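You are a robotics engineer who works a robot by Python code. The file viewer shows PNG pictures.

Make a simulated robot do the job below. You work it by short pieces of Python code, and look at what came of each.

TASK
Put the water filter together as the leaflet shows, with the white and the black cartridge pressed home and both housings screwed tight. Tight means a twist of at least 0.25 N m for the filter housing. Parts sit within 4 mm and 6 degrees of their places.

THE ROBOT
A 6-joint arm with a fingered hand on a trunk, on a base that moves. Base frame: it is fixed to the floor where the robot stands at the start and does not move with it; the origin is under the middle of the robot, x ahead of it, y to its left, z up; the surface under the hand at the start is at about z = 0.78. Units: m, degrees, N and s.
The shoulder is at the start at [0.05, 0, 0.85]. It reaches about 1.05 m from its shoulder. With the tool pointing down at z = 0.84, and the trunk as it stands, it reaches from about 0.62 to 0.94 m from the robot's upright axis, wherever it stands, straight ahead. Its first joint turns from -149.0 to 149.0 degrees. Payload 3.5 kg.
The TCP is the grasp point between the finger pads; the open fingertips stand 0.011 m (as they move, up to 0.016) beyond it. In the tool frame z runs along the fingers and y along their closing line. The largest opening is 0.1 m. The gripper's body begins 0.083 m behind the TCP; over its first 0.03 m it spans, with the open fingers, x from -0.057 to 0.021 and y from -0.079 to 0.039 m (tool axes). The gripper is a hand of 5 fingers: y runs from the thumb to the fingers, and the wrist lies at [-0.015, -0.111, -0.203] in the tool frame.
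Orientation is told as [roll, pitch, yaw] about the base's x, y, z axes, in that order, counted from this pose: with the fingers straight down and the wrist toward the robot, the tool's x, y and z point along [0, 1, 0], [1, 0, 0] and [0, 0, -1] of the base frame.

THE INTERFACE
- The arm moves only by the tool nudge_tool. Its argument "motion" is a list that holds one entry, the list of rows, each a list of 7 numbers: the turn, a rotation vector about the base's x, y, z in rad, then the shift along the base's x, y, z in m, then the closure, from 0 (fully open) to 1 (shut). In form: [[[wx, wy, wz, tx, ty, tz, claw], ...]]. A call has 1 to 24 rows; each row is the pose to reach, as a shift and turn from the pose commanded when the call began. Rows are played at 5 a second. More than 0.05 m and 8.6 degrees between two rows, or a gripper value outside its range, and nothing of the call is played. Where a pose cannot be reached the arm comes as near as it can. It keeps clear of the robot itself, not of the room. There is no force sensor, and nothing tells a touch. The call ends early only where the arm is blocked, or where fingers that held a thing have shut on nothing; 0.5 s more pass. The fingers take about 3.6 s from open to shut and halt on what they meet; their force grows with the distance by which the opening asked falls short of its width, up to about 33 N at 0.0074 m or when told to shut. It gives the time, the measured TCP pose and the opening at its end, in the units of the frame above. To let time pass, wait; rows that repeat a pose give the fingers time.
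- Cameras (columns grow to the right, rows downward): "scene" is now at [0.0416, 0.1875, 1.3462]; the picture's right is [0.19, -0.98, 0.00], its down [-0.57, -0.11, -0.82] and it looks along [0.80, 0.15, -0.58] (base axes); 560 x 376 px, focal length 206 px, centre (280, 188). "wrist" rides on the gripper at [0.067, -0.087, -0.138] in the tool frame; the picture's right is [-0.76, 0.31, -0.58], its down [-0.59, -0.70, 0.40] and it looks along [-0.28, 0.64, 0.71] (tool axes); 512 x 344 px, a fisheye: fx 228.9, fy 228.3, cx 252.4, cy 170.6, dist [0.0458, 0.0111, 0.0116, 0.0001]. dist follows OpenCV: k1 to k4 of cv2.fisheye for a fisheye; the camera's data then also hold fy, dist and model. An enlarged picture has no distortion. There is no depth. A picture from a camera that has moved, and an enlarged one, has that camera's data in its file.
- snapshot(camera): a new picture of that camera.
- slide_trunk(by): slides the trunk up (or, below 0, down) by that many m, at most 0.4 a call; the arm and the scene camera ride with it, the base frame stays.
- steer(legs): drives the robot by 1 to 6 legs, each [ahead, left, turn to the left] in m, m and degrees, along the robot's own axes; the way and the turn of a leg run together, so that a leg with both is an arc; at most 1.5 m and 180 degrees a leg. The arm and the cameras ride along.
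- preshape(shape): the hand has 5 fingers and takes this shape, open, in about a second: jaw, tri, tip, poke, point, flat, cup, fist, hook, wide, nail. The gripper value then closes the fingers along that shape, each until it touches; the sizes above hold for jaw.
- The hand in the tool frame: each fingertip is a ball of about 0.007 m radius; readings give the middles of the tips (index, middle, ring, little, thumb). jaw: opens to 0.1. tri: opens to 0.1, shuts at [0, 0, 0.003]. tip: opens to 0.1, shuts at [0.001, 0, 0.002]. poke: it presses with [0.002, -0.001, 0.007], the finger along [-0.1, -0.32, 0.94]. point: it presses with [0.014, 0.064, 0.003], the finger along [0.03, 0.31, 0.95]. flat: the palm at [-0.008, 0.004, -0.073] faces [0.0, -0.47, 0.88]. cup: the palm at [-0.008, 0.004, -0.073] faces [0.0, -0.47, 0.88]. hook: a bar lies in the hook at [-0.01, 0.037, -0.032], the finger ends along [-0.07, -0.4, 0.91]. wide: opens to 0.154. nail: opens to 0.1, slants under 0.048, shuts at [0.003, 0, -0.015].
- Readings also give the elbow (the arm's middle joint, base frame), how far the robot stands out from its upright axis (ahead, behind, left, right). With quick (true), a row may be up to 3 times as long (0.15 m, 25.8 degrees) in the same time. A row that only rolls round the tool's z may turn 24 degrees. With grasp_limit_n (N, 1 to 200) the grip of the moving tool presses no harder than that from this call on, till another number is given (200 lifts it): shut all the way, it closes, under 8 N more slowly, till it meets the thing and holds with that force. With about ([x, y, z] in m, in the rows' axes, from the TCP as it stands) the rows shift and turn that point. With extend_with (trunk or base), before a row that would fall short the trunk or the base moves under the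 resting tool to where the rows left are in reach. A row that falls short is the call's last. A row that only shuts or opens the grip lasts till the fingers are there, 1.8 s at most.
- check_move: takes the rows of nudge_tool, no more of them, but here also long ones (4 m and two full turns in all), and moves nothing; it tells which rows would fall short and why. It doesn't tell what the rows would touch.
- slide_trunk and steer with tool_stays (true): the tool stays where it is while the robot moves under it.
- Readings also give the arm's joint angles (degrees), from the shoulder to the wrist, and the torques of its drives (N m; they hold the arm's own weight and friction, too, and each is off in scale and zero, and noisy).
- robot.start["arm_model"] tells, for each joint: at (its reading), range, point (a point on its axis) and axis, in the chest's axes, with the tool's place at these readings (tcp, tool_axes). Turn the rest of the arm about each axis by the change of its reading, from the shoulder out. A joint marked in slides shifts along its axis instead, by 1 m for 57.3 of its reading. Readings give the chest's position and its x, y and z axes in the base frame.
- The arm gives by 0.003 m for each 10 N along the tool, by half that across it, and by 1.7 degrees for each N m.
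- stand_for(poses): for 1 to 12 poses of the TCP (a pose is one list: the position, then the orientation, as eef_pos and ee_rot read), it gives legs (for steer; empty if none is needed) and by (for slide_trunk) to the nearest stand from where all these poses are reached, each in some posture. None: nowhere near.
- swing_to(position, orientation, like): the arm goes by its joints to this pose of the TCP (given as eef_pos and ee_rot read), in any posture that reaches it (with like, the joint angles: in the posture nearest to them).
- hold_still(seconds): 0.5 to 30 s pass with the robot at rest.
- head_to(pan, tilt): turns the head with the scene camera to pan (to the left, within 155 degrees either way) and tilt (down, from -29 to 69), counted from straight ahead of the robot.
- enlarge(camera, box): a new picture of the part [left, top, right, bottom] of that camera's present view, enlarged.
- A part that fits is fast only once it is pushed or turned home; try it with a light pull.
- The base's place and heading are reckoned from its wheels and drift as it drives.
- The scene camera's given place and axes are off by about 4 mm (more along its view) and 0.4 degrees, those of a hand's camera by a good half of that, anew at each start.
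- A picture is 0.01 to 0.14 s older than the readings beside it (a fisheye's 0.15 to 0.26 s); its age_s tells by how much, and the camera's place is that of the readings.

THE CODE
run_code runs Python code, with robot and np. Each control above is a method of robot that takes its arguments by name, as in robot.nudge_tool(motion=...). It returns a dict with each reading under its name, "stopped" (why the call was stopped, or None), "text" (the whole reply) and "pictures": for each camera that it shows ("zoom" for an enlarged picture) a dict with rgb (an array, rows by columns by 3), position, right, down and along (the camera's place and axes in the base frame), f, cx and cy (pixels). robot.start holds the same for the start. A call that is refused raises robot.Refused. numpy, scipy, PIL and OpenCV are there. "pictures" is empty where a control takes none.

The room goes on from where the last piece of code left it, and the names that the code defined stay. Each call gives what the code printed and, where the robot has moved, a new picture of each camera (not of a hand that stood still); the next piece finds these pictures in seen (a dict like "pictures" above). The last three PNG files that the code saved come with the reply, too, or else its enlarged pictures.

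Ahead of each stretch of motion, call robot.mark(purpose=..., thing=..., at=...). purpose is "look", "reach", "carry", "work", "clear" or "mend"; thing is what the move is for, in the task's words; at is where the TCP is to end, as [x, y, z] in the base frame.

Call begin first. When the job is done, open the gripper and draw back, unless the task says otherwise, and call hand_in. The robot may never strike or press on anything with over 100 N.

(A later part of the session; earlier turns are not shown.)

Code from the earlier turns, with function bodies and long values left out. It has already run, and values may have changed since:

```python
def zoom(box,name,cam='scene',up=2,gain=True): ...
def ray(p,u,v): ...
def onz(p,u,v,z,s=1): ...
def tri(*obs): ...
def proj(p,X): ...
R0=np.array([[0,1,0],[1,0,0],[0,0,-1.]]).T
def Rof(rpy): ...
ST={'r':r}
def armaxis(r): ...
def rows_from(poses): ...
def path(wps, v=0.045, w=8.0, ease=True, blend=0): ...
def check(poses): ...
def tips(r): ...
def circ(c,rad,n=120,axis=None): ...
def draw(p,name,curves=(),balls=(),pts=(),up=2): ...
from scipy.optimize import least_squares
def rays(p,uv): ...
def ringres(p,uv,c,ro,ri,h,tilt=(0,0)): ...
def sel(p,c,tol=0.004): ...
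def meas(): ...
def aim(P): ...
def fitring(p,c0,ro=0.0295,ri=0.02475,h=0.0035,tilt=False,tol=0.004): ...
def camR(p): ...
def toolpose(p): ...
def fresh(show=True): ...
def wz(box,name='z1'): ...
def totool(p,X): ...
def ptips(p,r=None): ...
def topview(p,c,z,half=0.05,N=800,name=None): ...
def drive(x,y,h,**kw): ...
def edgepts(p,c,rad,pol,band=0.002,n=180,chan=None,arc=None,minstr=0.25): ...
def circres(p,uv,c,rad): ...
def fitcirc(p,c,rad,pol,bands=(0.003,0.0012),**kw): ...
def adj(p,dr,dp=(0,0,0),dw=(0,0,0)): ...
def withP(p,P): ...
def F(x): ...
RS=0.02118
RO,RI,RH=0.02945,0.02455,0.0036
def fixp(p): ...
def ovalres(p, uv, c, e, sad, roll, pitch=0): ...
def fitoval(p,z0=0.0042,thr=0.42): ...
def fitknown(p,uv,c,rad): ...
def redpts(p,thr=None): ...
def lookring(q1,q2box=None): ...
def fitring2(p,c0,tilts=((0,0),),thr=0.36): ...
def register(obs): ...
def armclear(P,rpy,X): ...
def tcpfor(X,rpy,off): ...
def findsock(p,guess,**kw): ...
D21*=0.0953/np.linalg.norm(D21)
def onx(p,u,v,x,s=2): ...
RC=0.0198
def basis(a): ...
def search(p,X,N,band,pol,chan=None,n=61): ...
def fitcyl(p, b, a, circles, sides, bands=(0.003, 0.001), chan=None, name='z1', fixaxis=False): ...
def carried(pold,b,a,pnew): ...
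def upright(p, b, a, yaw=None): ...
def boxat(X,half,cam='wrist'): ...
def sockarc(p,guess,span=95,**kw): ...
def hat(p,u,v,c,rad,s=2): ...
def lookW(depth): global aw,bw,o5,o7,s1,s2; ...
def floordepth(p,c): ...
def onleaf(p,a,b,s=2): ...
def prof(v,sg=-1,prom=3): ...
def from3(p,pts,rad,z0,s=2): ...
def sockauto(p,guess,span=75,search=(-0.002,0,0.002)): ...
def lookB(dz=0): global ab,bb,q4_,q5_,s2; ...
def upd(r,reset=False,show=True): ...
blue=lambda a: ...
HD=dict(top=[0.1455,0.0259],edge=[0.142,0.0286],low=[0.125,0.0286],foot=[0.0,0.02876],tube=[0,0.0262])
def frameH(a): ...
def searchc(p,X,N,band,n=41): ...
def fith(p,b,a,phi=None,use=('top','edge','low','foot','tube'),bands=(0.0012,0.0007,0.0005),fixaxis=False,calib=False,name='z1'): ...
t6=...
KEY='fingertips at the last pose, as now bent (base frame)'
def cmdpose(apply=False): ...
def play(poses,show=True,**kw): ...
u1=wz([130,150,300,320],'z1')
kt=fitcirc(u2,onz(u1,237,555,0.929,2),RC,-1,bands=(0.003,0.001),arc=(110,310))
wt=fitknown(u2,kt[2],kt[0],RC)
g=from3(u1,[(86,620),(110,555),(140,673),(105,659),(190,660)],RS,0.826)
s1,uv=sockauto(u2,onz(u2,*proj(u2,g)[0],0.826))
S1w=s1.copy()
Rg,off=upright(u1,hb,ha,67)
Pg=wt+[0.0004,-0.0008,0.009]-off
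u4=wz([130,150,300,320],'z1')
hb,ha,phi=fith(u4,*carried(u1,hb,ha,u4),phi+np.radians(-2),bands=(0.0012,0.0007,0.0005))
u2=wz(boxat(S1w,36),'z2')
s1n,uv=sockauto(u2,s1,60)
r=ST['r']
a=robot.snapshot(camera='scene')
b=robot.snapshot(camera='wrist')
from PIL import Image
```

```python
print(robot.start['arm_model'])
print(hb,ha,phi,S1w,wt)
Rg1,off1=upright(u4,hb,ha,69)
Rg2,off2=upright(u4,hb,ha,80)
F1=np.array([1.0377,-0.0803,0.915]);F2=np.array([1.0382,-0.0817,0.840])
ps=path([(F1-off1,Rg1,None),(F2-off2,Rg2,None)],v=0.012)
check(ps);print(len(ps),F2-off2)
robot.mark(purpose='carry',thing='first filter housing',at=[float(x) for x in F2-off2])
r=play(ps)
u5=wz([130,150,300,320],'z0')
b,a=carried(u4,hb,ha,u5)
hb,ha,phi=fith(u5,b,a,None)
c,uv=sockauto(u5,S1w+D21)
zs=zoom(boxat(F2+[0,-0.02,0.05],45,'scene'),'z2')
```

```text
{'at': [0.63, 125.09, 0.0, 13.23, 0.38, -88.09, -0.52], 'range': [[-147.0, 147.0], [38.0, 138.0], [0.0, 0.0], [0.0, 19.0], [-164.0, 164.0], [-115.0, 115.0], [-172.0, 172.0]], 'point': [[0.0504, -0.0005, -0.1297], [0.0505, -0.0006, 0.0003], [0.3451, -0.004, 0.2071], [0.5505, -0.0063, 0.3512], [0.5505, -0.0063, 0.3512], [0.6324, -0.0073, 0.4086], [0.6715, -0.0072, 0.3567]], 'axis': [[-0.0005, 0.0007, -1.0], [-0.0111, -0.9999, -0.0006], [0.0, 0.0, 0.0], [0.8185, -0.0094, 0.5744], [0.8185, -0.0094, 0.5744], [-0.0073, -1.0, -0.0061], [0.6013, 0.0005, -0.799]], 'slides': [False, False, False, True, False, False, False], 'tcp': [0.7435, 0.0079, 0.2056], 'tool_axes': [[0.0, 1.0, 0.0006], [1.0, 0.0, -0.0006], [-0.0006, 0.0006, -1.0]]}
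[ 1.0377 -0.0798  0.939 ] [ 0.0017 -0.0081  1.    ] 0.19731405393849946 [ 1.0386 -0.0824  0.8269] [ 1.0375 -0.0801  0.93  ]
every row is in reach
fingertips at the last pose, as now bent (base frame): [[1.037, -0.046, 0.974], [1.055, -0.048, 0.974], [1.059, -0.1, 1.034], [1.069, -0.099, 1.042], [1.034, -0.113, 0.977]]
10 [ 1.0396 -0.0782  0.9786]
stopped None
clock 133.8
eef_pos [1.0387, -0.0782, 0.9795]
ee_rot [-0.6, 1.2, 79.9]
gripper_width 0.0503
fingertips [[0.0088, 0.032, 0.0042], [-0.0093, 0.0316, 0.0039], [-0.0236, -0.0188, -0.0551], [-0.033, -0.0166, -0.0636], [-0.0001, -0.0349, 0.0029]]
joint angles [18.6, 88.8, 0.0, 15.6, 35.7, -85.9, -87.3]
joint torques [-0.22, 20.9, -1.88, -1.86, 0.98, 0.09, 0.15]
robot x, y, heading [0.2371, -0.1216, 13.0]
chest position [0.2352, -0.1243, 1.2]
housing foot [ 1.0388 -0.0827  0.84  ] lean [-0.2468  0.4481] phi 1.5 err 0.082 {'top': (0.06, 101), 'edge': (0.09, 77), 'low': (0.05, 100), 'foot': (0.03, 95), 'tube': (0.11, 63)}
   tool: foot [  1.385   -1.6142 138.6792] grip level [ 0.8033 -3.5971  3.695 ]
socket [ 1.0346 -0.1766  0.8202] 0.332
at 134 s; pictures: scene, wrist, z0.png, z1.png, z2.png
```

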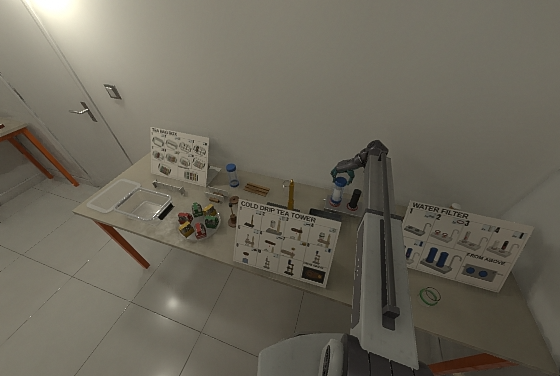

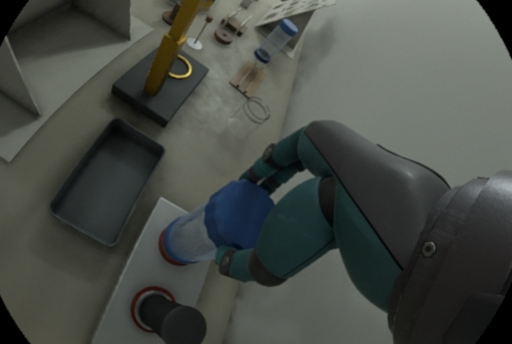

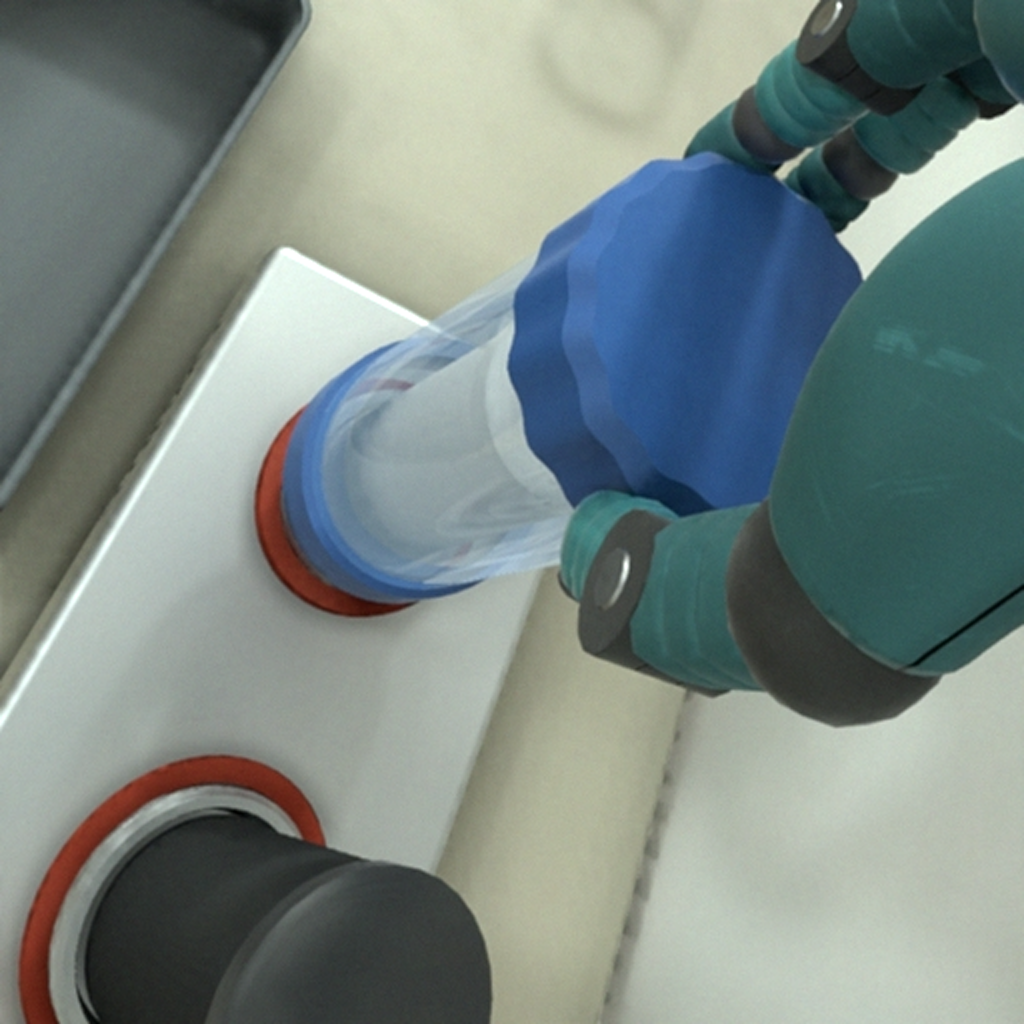

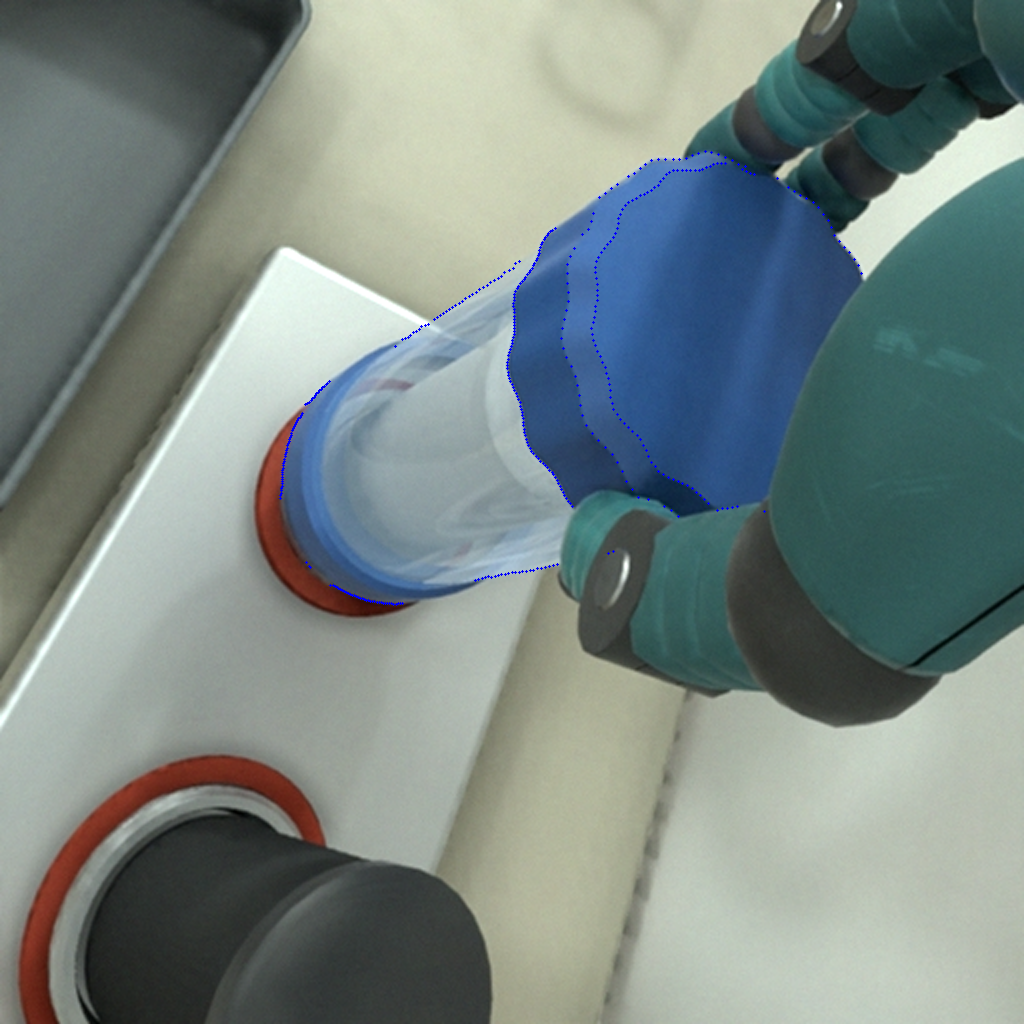

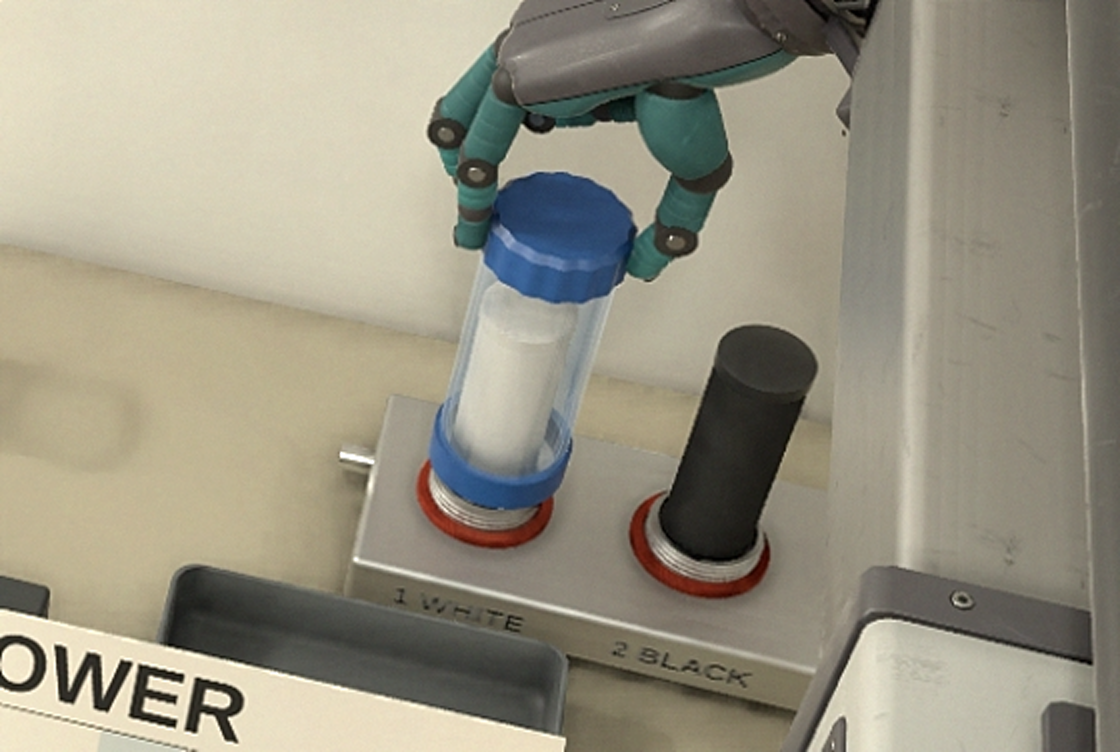

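```python
print(HD)
u6=wz([110,200,254,344],'z0')
```

```text
{'top': [np.float64(0.14454162417836444), np.float64(0.02589795697772647)], 'edge': [np.float64(0.14154844565247912), np.float64(0.0289005973529304)], 'low': [np.float64(0.12355884415289714), np.float64(0.02882618285137111)], 'foot': [np.float64(0.0), np.float64(0.02915855799883306)], 'tube': [np.float64(0.0), np.float64(0.027315190072346167)]}
at 134 s; pictures: z0.png
```

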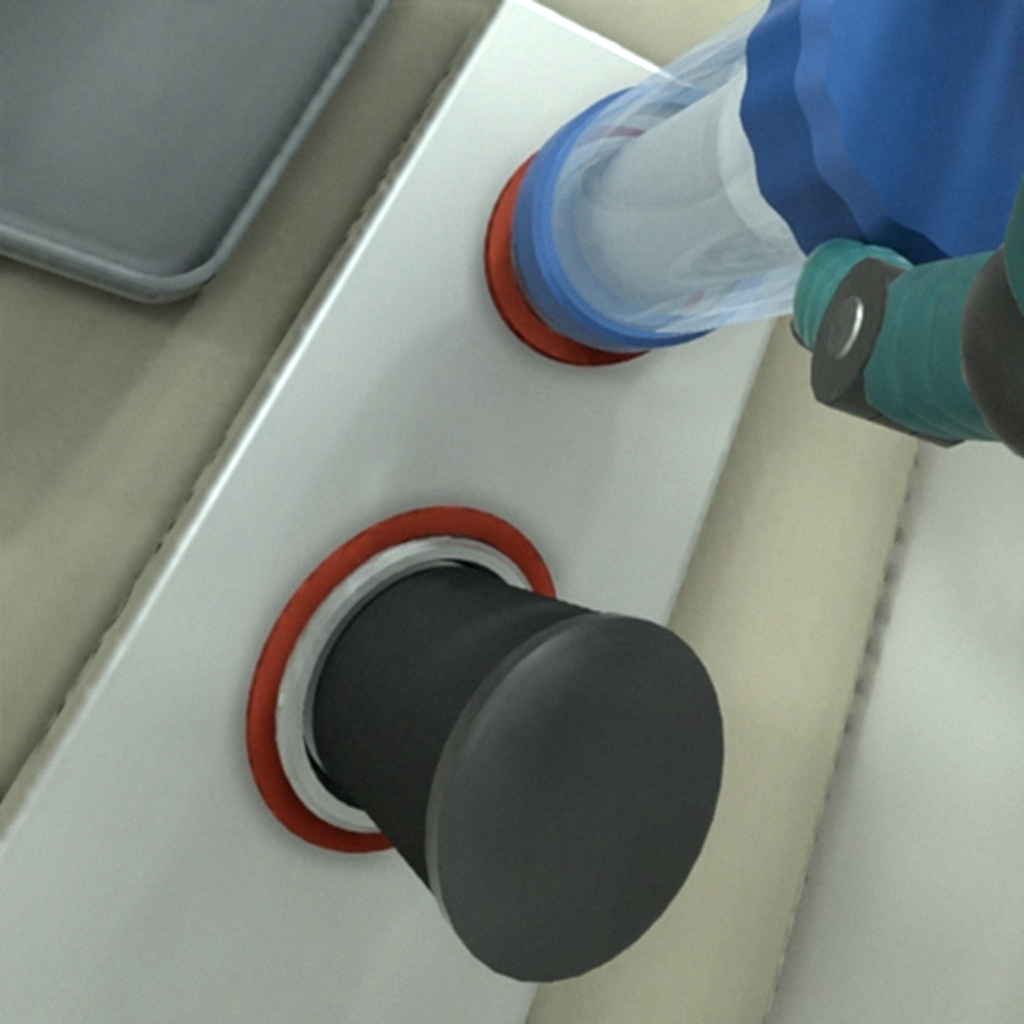

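```python
def ringfit(p,S,span,r0=0.0308,dz=-0.0146):
    c=S+[0,0,dz];az=np.arctan2(*(p['position']-c)[[1,0]]);rad=r0
    for band in (0.0025,0.001):
        t=az+np.radians(np.linspace(-span,span,150));N=np.c_[np.cos(t),np.sin(t),0*t]
        uv=searchc(p,c+N*rad,N,band)
        s=least_squares(lambda x:1000*circres(p,uv,[x[0],x[1],c[2]],x[2]),[c[0],c[1],rad],loss='cauchy',f_scale=0.15,x_scale=0.001);c[:2]=s.x[:2];rad=s.x[2]
    print('ring',c,round(rad,5),np.median(abs(s.fun)).round(3),len(uv));return c,rad,uv
k1=ringfit(u6,S1w.copy(),65,0.032);k2=ringfit(u6,S1w+D21,120,0.032)
c2,uv2=sockauto(u6,S1w+D21,95)
kk=fitcirc(u6,S1w+D21,RS,1,bands=(0.0012,0.0007),arc=(180-95,180+95))
for rr in (k2[1],):
    s=least_squares(lambda x:1000*circres(u6,k1[2],[x[0],x[1],k1[0][2]],rr),k1[0][:2],loss='cauchy',f_scale=0.15,x_scale=0.001);print('ring1 with ring2 radius',s.x)
print(u6['position'],S1w+D21)
draw(u6,'z1',pts=np.r_[k1[2],k2[2],uv2])
```

```text
ring [ 1.0402 -0.084   0.8123] 0.02924 0.018 150
ring [ 1.0334 -0.1785  0.8123] 0.03232 0.182 104
socket [ 1.0276 -0.1761  0.8242] 0.258
circle [ 1.0313 -0.1771  0.8269] r 0.02165 res 0.130 n 131
ring1 with ring2 radius [ 1.0426 -0.0818]
[ 0.9575 -0.1489  1.1178] [ 1.03   -0.1773  0.8269]
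at 134 s; pictures: z1.png
```

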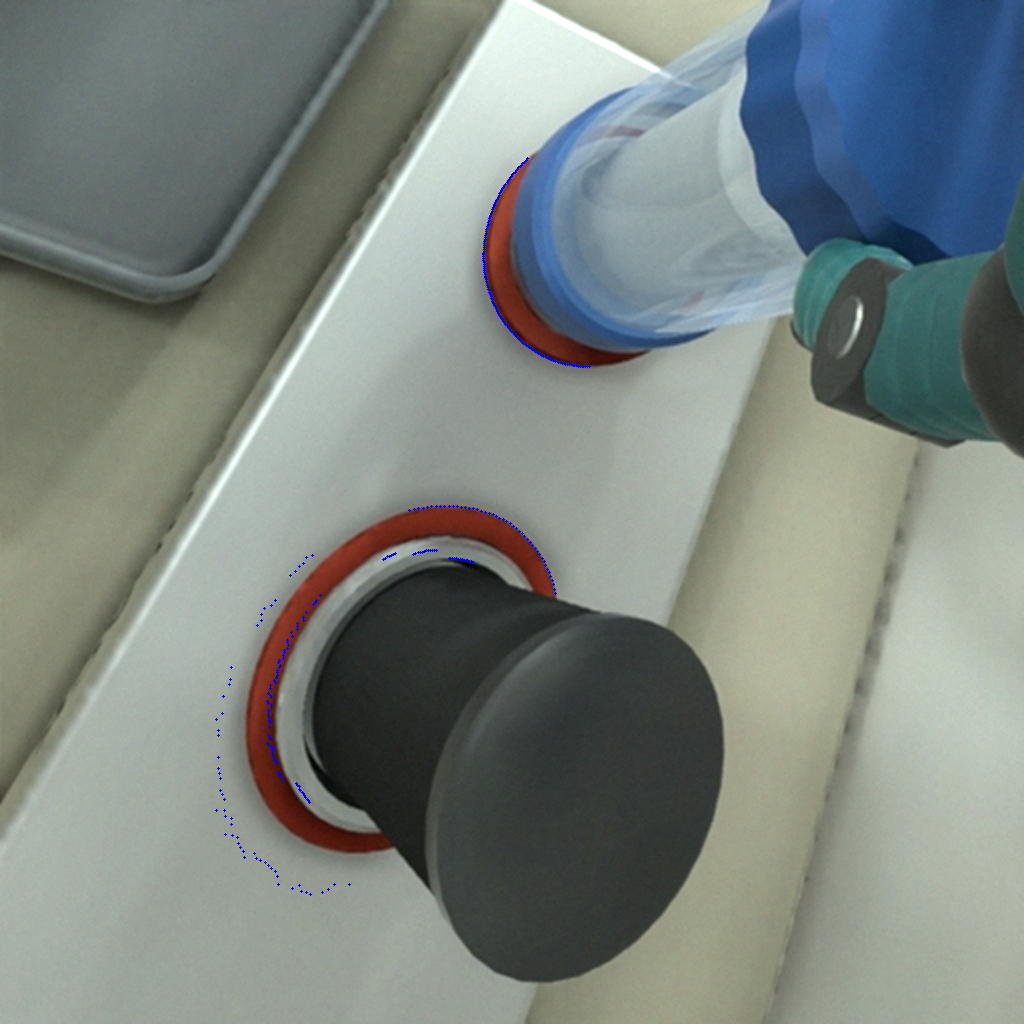

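```python
def redmask_fit(p,S,span,dz=-0.0146,r0=0.0293,bands=(0.005,0.001)):
    c=S+[0,0,dz];az=np.degrees(np.arctan2(*(p['position']-c)[[1,0]]))
    return fitcirc(p,c,r0,-1,bands=bands,arc=(az-span,az+span),chan=lambda f:(f[...,0]-f[...,1]))
k1=redmask_fit(u6,S1w,68);k2=redmask_fit(u6,S1w+D21+[0.003,0,0],125)
print(k2[0]-k1[0],np.linalg.norm(k2[0]-k1[0]),np.linalg.norm(D21))
g=k2[0]+[0,0,0.0146]
c2,uv2=sockauto(u6,g,110,search=(-0.001,0,0.001))
az=np.degrees(np.arctan2(*(u6['position']-g)[[1,0]]))
kk=fitcirc(u6,g,RS,1,bands=(0.0012,0.0007),arc=(az-110,az+110))
draw(u6,'z1',pts=np.r_[k1[2],k2[2],uv2])
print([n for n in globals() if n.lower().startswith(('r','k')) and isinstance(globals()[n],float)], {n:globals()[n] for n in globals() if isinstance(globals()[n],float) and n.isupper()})
```

```text
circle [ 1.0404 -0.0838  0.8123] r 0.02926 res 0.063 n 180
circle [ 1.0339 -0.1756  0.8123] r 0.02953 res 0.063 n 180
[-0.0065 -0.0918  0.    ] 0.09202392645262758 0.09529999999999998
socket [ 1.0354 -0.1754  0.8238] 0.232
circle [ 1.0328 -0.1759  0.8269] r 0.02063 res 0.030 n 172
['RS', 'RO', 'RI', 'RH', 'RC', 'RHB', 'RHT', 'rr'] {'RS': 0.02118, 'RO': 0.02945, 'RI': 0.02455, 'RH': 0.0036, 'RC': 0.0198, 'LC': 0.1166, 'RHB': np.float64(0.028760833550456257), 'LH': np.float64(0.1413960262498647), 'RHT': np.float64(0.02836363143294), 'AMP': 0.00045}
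at 134 s; pictures: z1.png
```

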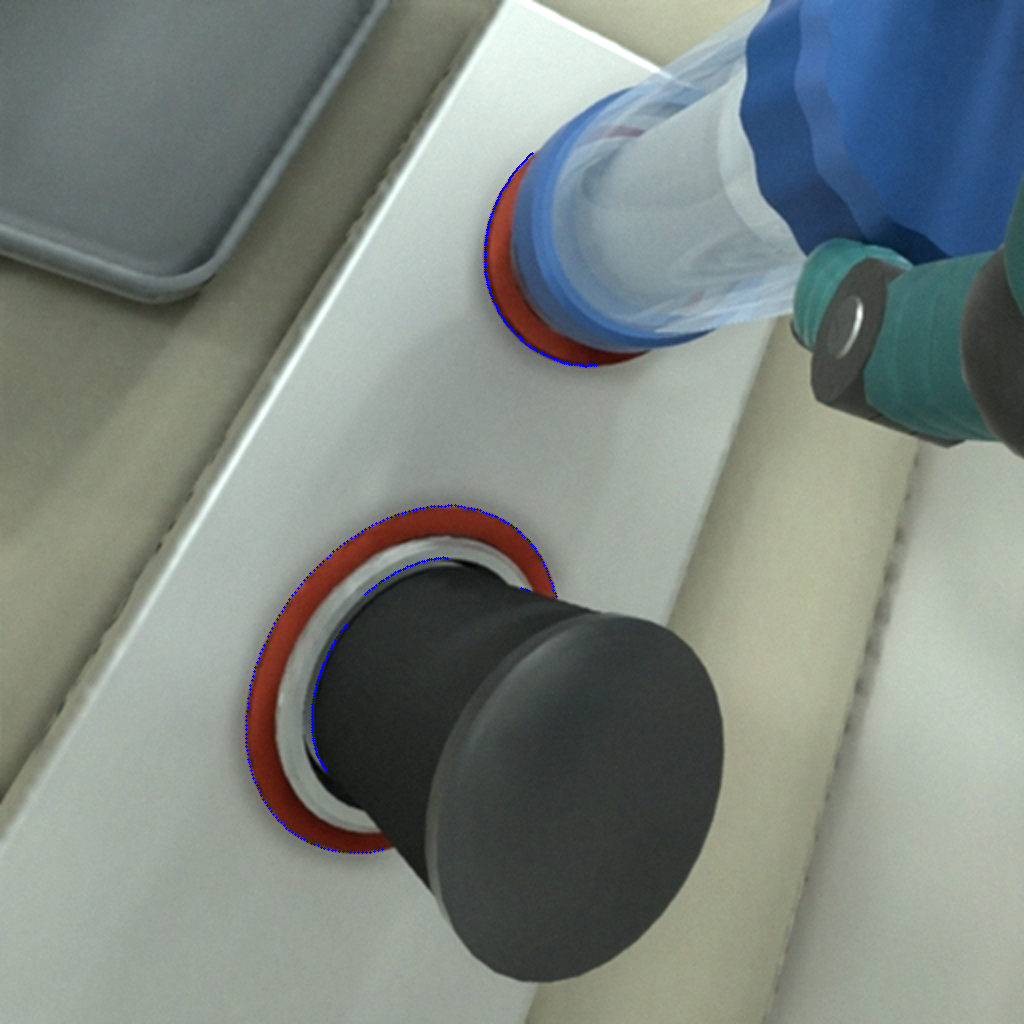

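```python
u7=wz(boxat(np.array([1.033,-0.176,0.825]),30),'z0')
def circ(c,rad,n=120):
    t=np.linspace(0,2*np.pi,n);return np.array(c)+rad*np.c_[np.cos(t),np.sin(t),0*t]
u8=wz(boxat(np.array([1.040,-0.083,0.835]),30),'z1')
zs=zoom(boxat(np.array([1.04,-0.083,0.83]),22,'scene'),'z2')
```

```text
at 134 s; pictures: z0.png, z1.png, z2.png
```

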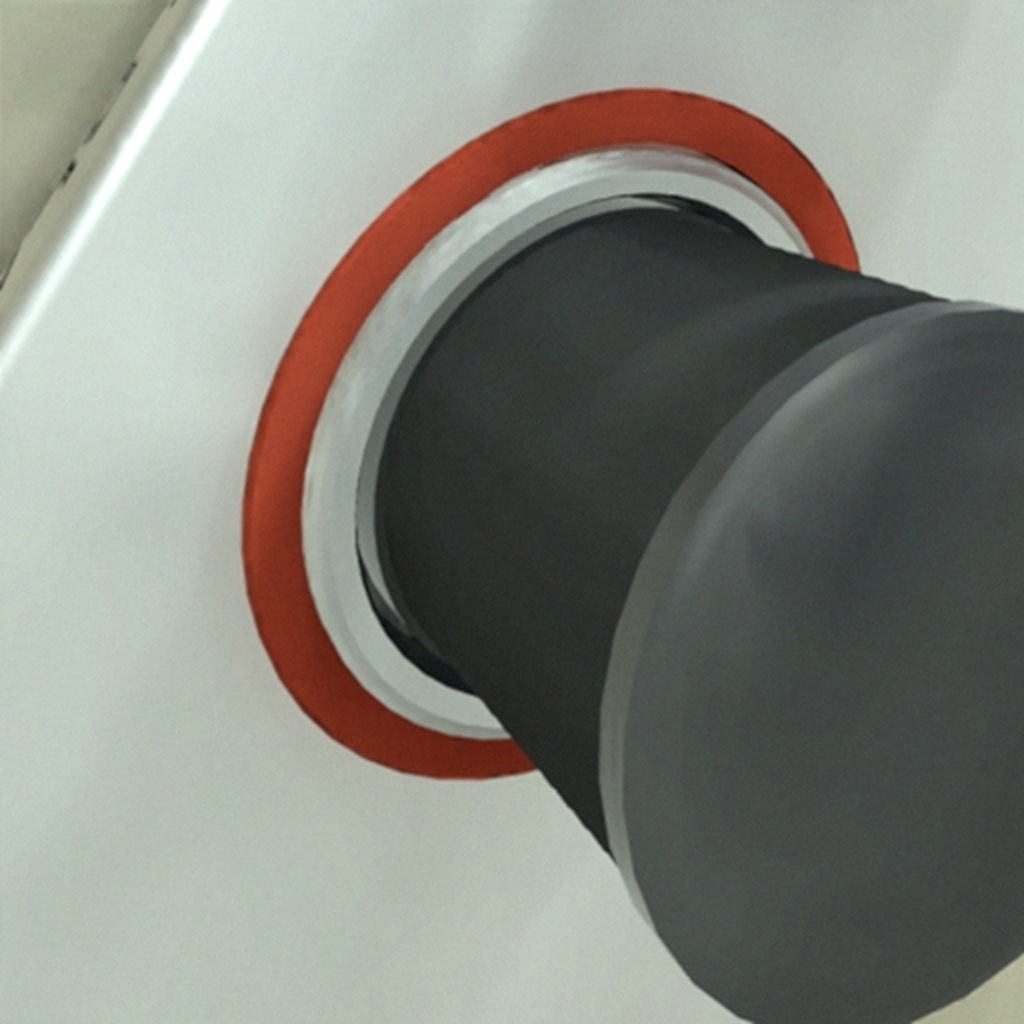

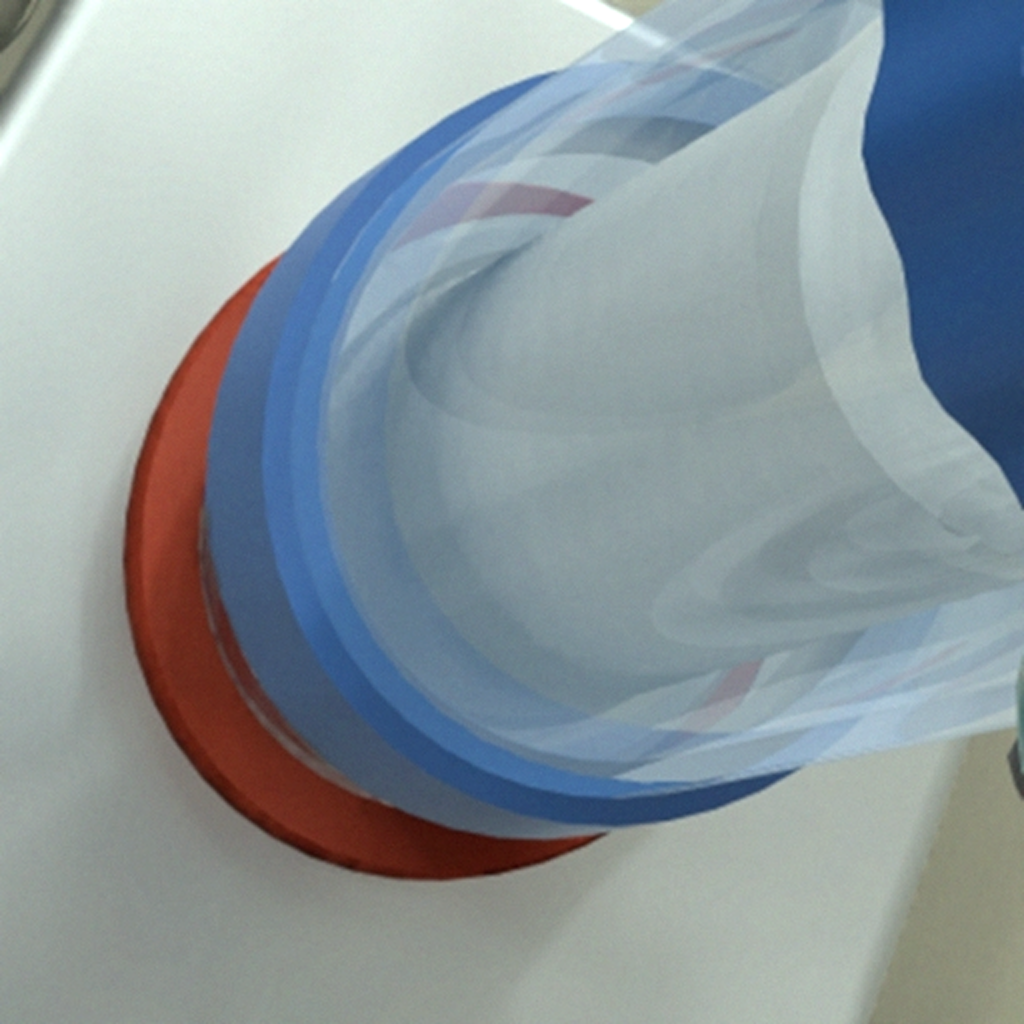

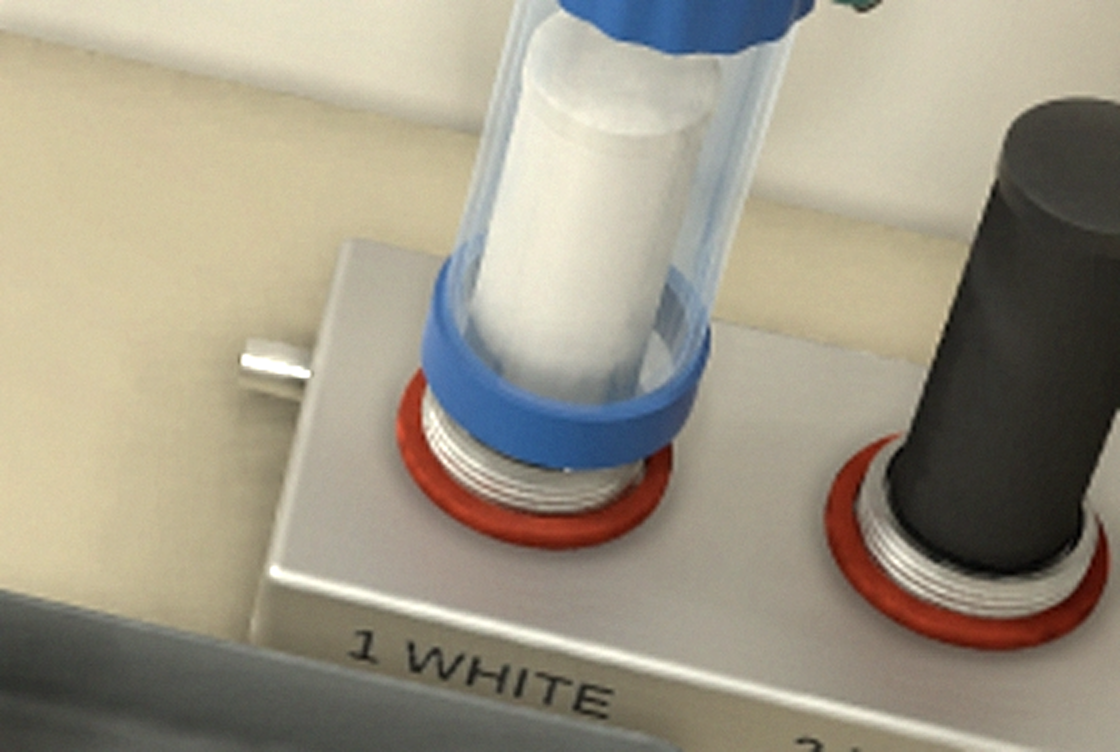

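```python
uv=np.array([(357,520),(360,560),(372,605),(400,650),(440,682),(470,692),(375,420),(410,345),(450,295),(500,248),(560,212),(620,197),(680,197),(720,210),(755,235)])/2
c=fitknown(u7,uv,np.array([1.032,-0.176,0.827]),RS)
az=np.degrees(np.arctan2(*(u7['position']-c)[[1,0]]))
k=fitcirc(u7,c,RS,1,bands=(0.0004,0.0003),arc=(az-105,az+105));c2=fitknown(u7,k[2],c,RS)
d=c2-u7['position'];print('at z .826',u7['position']+d*(0.826-u7['position'][2])/d[2], 'S1',c2-D21)
S1n=c2-D21
draw(u7,'z0',pts=k[2])
draw(u8,'z1',curves=[circ(S1n,RS),circ(S1n,0.0235),circ(S1n-[0,0,0.0128],0.024)])
# scene: azimuths of silhouettes
def azim(p,u,v):
    d=rays(p,np.array([[u/2,v/2]]))[0];return np.arctan2(d[1],d[0])
dist=np.linalg.norm((S1n-zs['position'])[:2])
for nm,L,R_ in [('collar',(421,355),(703,390)),('thread',(421,415),(643,470)),('ring',(397,425),(671,475)),('thread2',(859,505),(1090,562)),('ring2',(826,510),(1107,575))]:
    a1,a2=azim(zs,*L),azim(zs,*R_);print(nm,'width %.1f centre %.1f'%((a1-a2)*dist*1000,(a1+a2)/2*dist*1000),np.degrees((a1+a2)/2))
```

```text
known-size circle [ 1.035  -0.1767  0.8184] 0.034832003388815536
circle [ 1.035  -0.1767  0.8184] r 0.02129 res 0.022 n 176
known-size circle [ 1.0346 -0.1766  0.82  ] 0.02115658511260901
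at z .826 [ 1.033 -0.176  0.826] S1 [ 1.0433 -0.0817  0.82  ]
collar width 59.7 centre -132.3 -9.242294152943906
thread width 49.4 centre -130.4 -9.11310426240938
ring width 59.9 centre -131.2 -9.164415383508125
thread2 width 48.0 centre -224.5 -15.684695491202111
ring2 width 58.3 centre -223.5 -15.615962627922798
at 134 s; pictures: z0.png, z1.png
```

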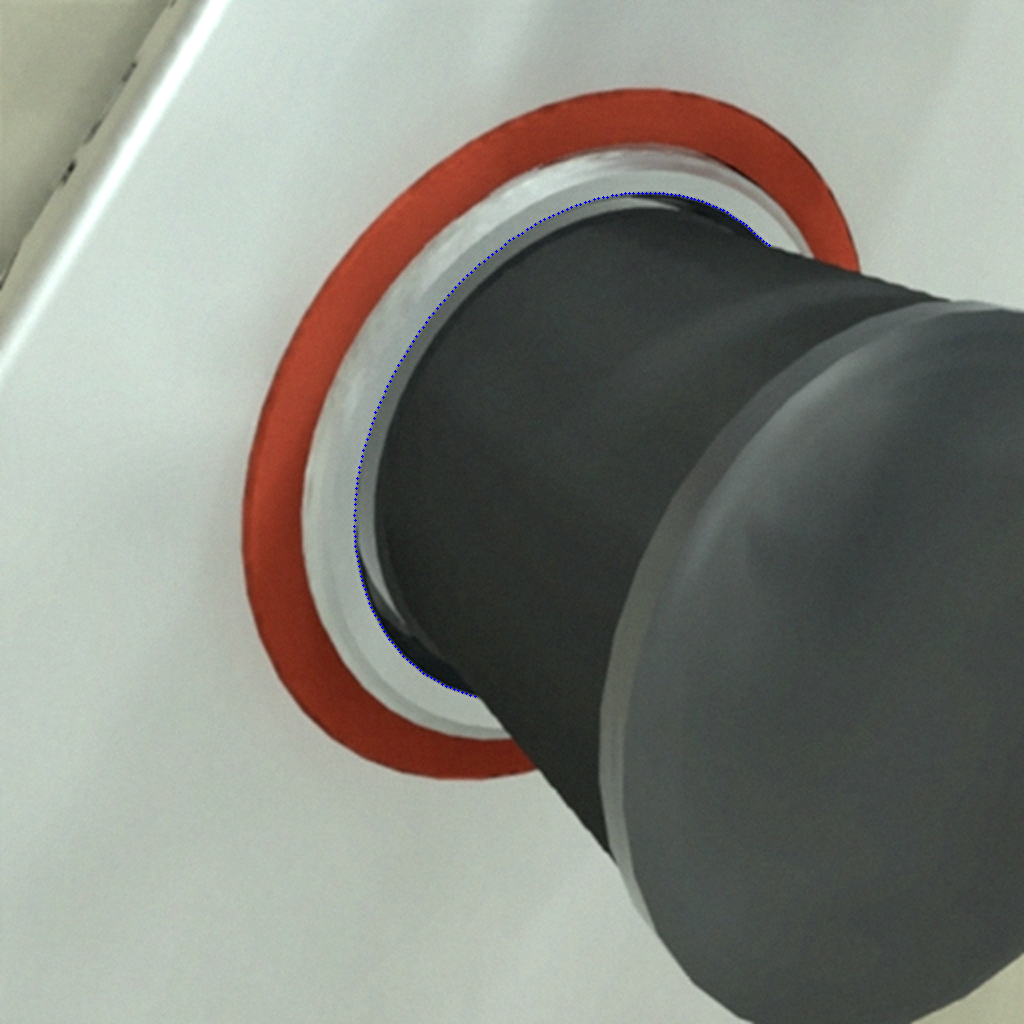

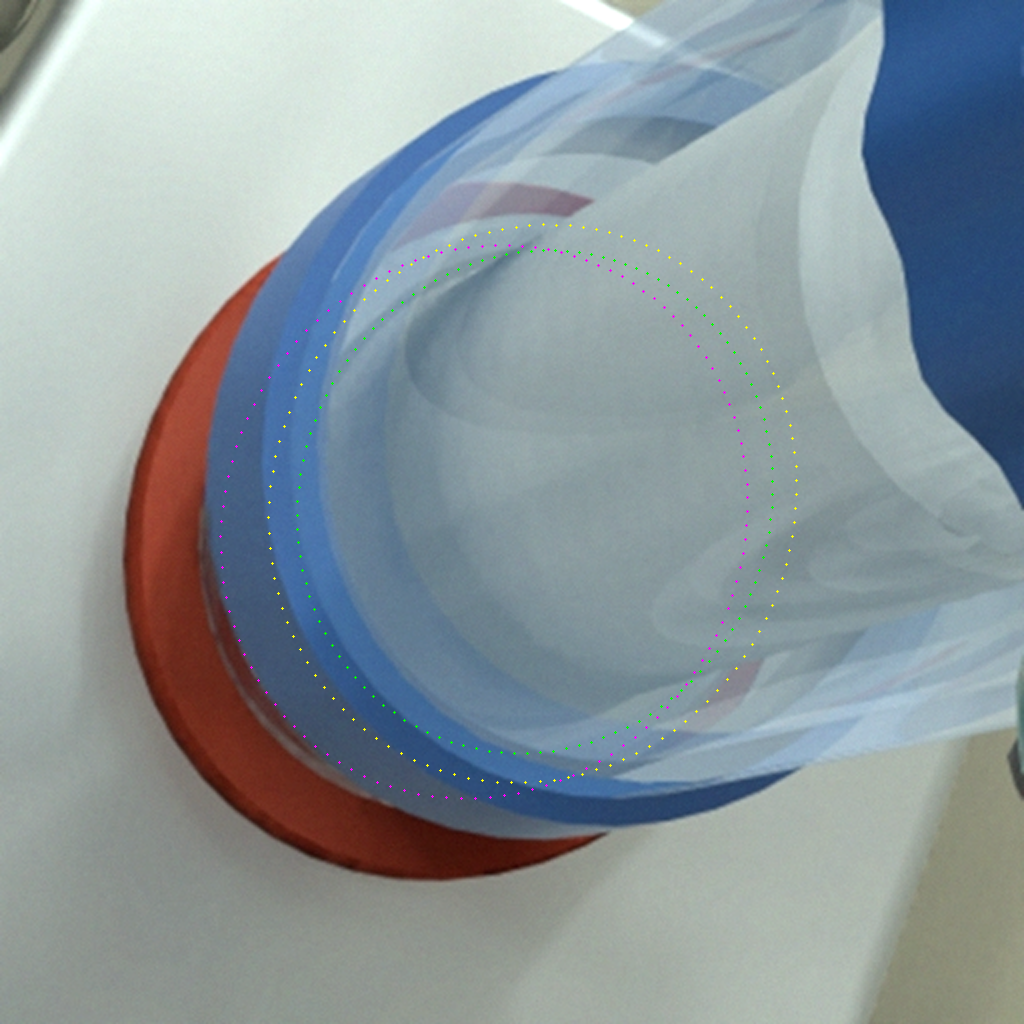

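```python
zs=zoom(boxat(np.array([1.04,-0.11,0.885]),45,'scene'),'z2')
# housing in the scene camera
q=proj(zs,hb+ha*0.1445)[0]*2;print('predicted cap top px',q)
draw(zs,'z2',curves=[circ(hb,0.02916),circ(hb+ha*0.1415,0.0289),circ(S1w,0.0235),circ(S1w-[0,0,0.0164],RO)])
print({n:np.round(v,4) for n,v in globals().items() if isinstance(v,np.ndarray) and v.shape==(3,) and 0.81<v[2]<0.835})
```

```text
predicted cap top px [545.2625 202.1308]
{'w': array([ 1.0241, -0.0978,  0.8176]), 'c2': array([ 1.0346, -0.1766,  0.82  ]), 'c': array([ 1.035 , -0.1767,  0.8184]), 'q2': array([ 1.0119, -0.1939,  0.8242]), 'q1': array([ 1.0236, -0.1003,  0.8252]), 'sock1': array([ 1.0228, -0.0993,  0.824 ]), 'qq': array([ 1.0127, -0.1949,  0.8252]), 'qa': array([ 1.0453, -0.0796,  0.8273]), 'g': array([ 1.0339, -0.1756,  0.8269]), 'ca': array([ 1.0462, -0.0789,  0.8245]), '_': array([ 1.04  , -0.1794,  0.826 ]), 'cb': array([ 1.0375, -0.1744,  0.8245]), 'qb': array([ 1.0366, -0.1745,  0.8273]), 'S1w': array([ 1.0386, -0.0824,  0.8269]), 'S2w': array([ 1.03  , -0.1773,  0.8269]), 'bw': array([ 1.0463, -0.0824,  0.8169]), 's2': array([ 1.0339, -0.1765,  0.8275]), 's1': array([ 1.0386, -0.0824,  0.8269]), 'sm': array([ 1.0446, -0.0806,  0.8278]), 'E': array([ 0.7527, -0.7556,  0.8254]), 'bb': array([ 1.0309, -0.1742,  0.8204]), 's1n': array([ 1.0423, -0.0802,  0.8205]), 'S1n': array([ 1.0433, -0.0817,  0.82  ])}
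at 134 s; pictures: z2.png
```

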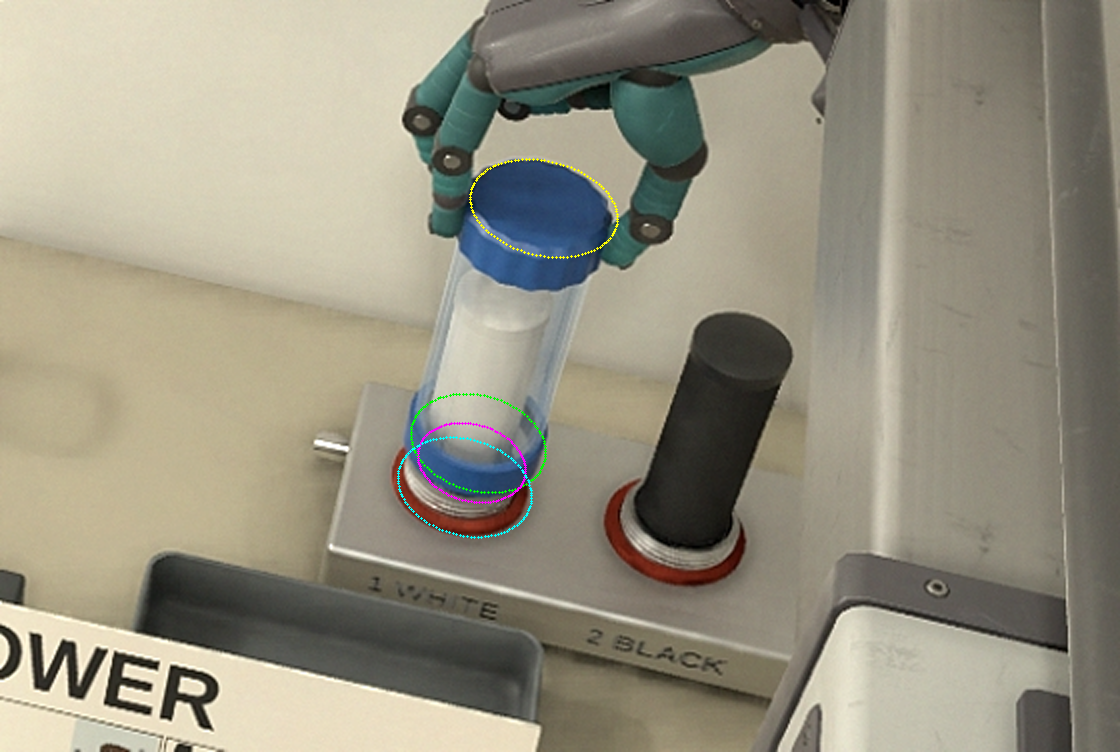

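```python
def avgzoom(box,cam='scene',n=4):
    ps=[robot.enlarge(camera=cam,box=box)['pictures']['zoom'] for _ in range(n)]
    p=dict(ps[0]);p['rgb']=np.mean([q['rgb'].astype(float) for q in ps],0);return p
def tie(p,hb,guess=(0,0,0)):
    # shift the scene camera across its view so that the housing foot falls where the hand camera has it
    o=p['position'];c=hb+np.array(guess);az=np.degrees(np.arctan2(*(o-hb)[[1,0]]))
    for band in (0.004,0.0015):
        uv=edgepts(p,c,0.02916,-1,band,arc=(az-80,az+80),chan=lambda f:np.clip(f[...,2]-f[...,1],-5,100))
        s=least_squares(lambda x:1000*circres(p,uv,[x[0],x[1],hb[2]],0.02916),c[:2],loss='cauchy',f_scale=0.2,x_scale=0.001);c=np.r_[s.x,hb[2]]
    d=(c-o)/np.linalg.norm(c-o);sh=hb-c;sh-=d*(sh@d);q=dict(p);q['position']=o+sh;print('scene shift',sh*1000,np.median(abs(s.fun)));return q,uv
zq=zoom(boxat(np.array([1.04,-0.128,0.83]),24,'scene'),'z2')
zt,uvf=tie(zq,hb,(0,0.002,0))
def ringres(p,uv,c,rad):
    # ring as a torus-like band: silhouette = nearest of three levels
    return np.min([circres(p,uv,c+[0,0,h],rad-e) for h,e in ((0.0006,0.0002),(0.0018,0),(0.003,0.0002))],0)
for S,kw,sp in ((S1w,k1,95),(S1w+D21,k2,115)):
    ks=redmask_fit(zt,S+[0.002,0,0],sp)
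    for free in (0,1):
        F=lambda x:1000*np.r_[ringres(u6,kw[2],x[:3],x[3] if free else RO),0.7*ringres(zt,ks[2],x[:3],x[3] if free else RO)]
        s=least_squares(F,np.r_[kw[0][:2],0.8105,RO],loss='cauchy',f_scale=0.2,x_scale=0.001);print('joint',s.x,'rim z',s.x[2]+0.0164,np.median(abs(s.fun)))
draw(zt,'z2',pts=np.r_[uvf,ks[2]])
```

```text
scene shift [ 1.8104 -2.5155  2.11  ] 0.10153709721276959
circle [ 1.0406 -0.0825  0.8123] r 0.02984 res 0.053 n 180
joint [ 1.0406 -0.0835  0.8106  0.0295] rim z 0.8270123101094473 0.1561673075039568
joint [ 1.0412 -0.0829  0.8111  0.0303] rim z 0.8274766548615168 0.1380569448345763
circle [ 1.0333 -0.176   0.8123] r 0.02989 res 0.109 n 171
joint [ 1.0337 -0.1756  0.8106  0.0295] rim z 0.8269591158263035 0.09646628168416375
joint [ 1.0339 -0.1756  0.8105  0.0295] rim z 0.8268758351817489 0.09453017305998193
at 134 s; pictures: z2.png
```

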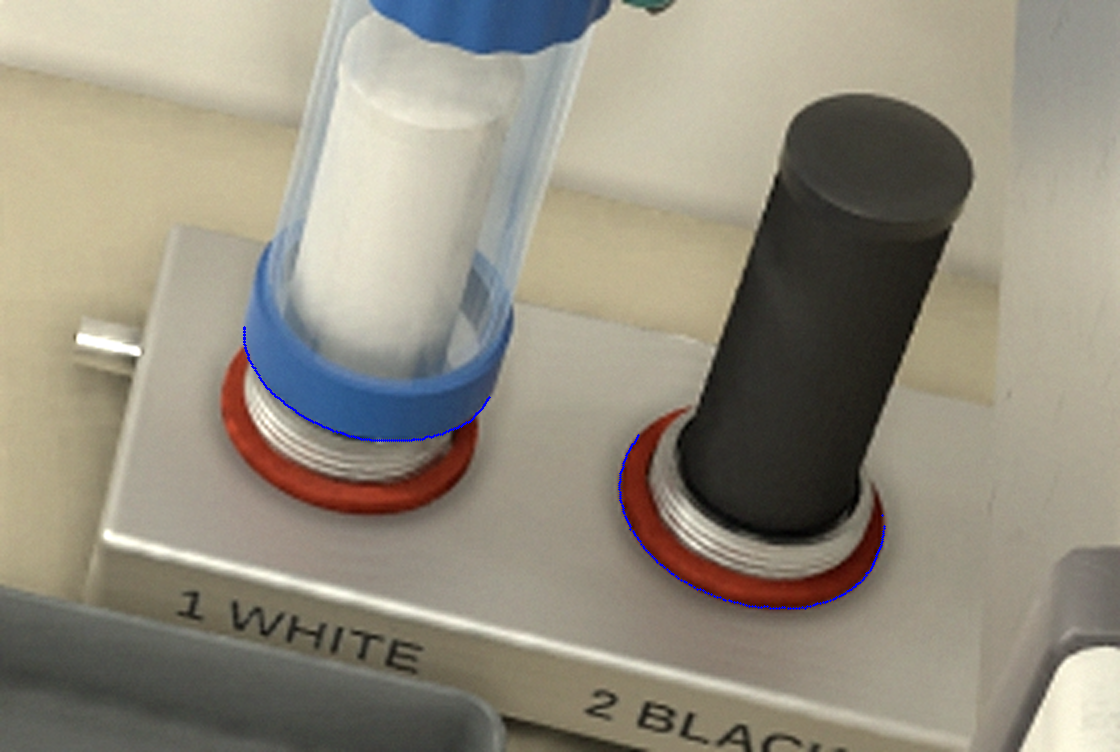

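```python
S1w=np.array([1.0402,-0.0820,0.827])
Rg,off=upright(u5,hb,ha,80)
Fa=S1w+[0,0,0.004];Fb=S1w+[0,0,-0.0035]
ps=path([(Fa-off,Rg,None),(Fb-off,Rg,None)],v=0.0035)
robot.mark(purpose='carry',thing='first filter housing',at=[float(x) for x in Fb-off])
r=play(ps)
u9=wz([130,150,300,320],'z0')
b,a=carried(u5,hb,ha,u9)
hb,ha,phi=fith(u9,b,a,None)
k=redmask_fit(u9,S1w,55,bands=(0.002,0.001))
zs=zoom(boxat(S1w+[0,-0.03,0.04],40,'scene'),'z2');print(ST['P'])
```

```text
stopped None
clock 135.5
eef_pos [1.0443, -0.0792, 0.9625]
ee_rot [-0.6, 0.8, 79.8]
gripper_width 0.0494
fingertips [[0.0074, 0.0315, 0.0048], [-0.0093, 0.0316, 0.0039], [-0.0236, -0.0188, -0.0551], [-0.033, -0.0166, -0.0636], [0.0018, -0.0344, 0.0024]]
joint angles [18.7, 87.6, 0.0, 15.9, 36.1, -85.0, -88.0]
joint torques [-0.99, 19.08, -1.97, -4.95, 0.8, -0.32, 0.21]
robot x, y, heading [0.2371, -0.1216, 12.9]
chest position [0.2352, -0.1244, 1.2]
housing foot [ 1.0397 -0.081   0.8241] lean [-0.1647 -0.3795] phi 22.0 err 0.071 {'top': (0.05, 101), 'edge': (0.07, 77), 'low': (0.04, 97), 'foot': (0.03, 135), 'tube': (0.13, 62)}
   tool: foot [  2.4786  -0.7709 138.0194] grip level [ 1.6702 -3.6198  3.0519]
circle [ 1.0404 -0.0843  0.8124] r 0.02936 res 0.046 n 180
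[ 1.0416 -0.0785  0.9621]
at 135 s; pictures: scene, wrist, z0.png, z1.png, z2.png
```

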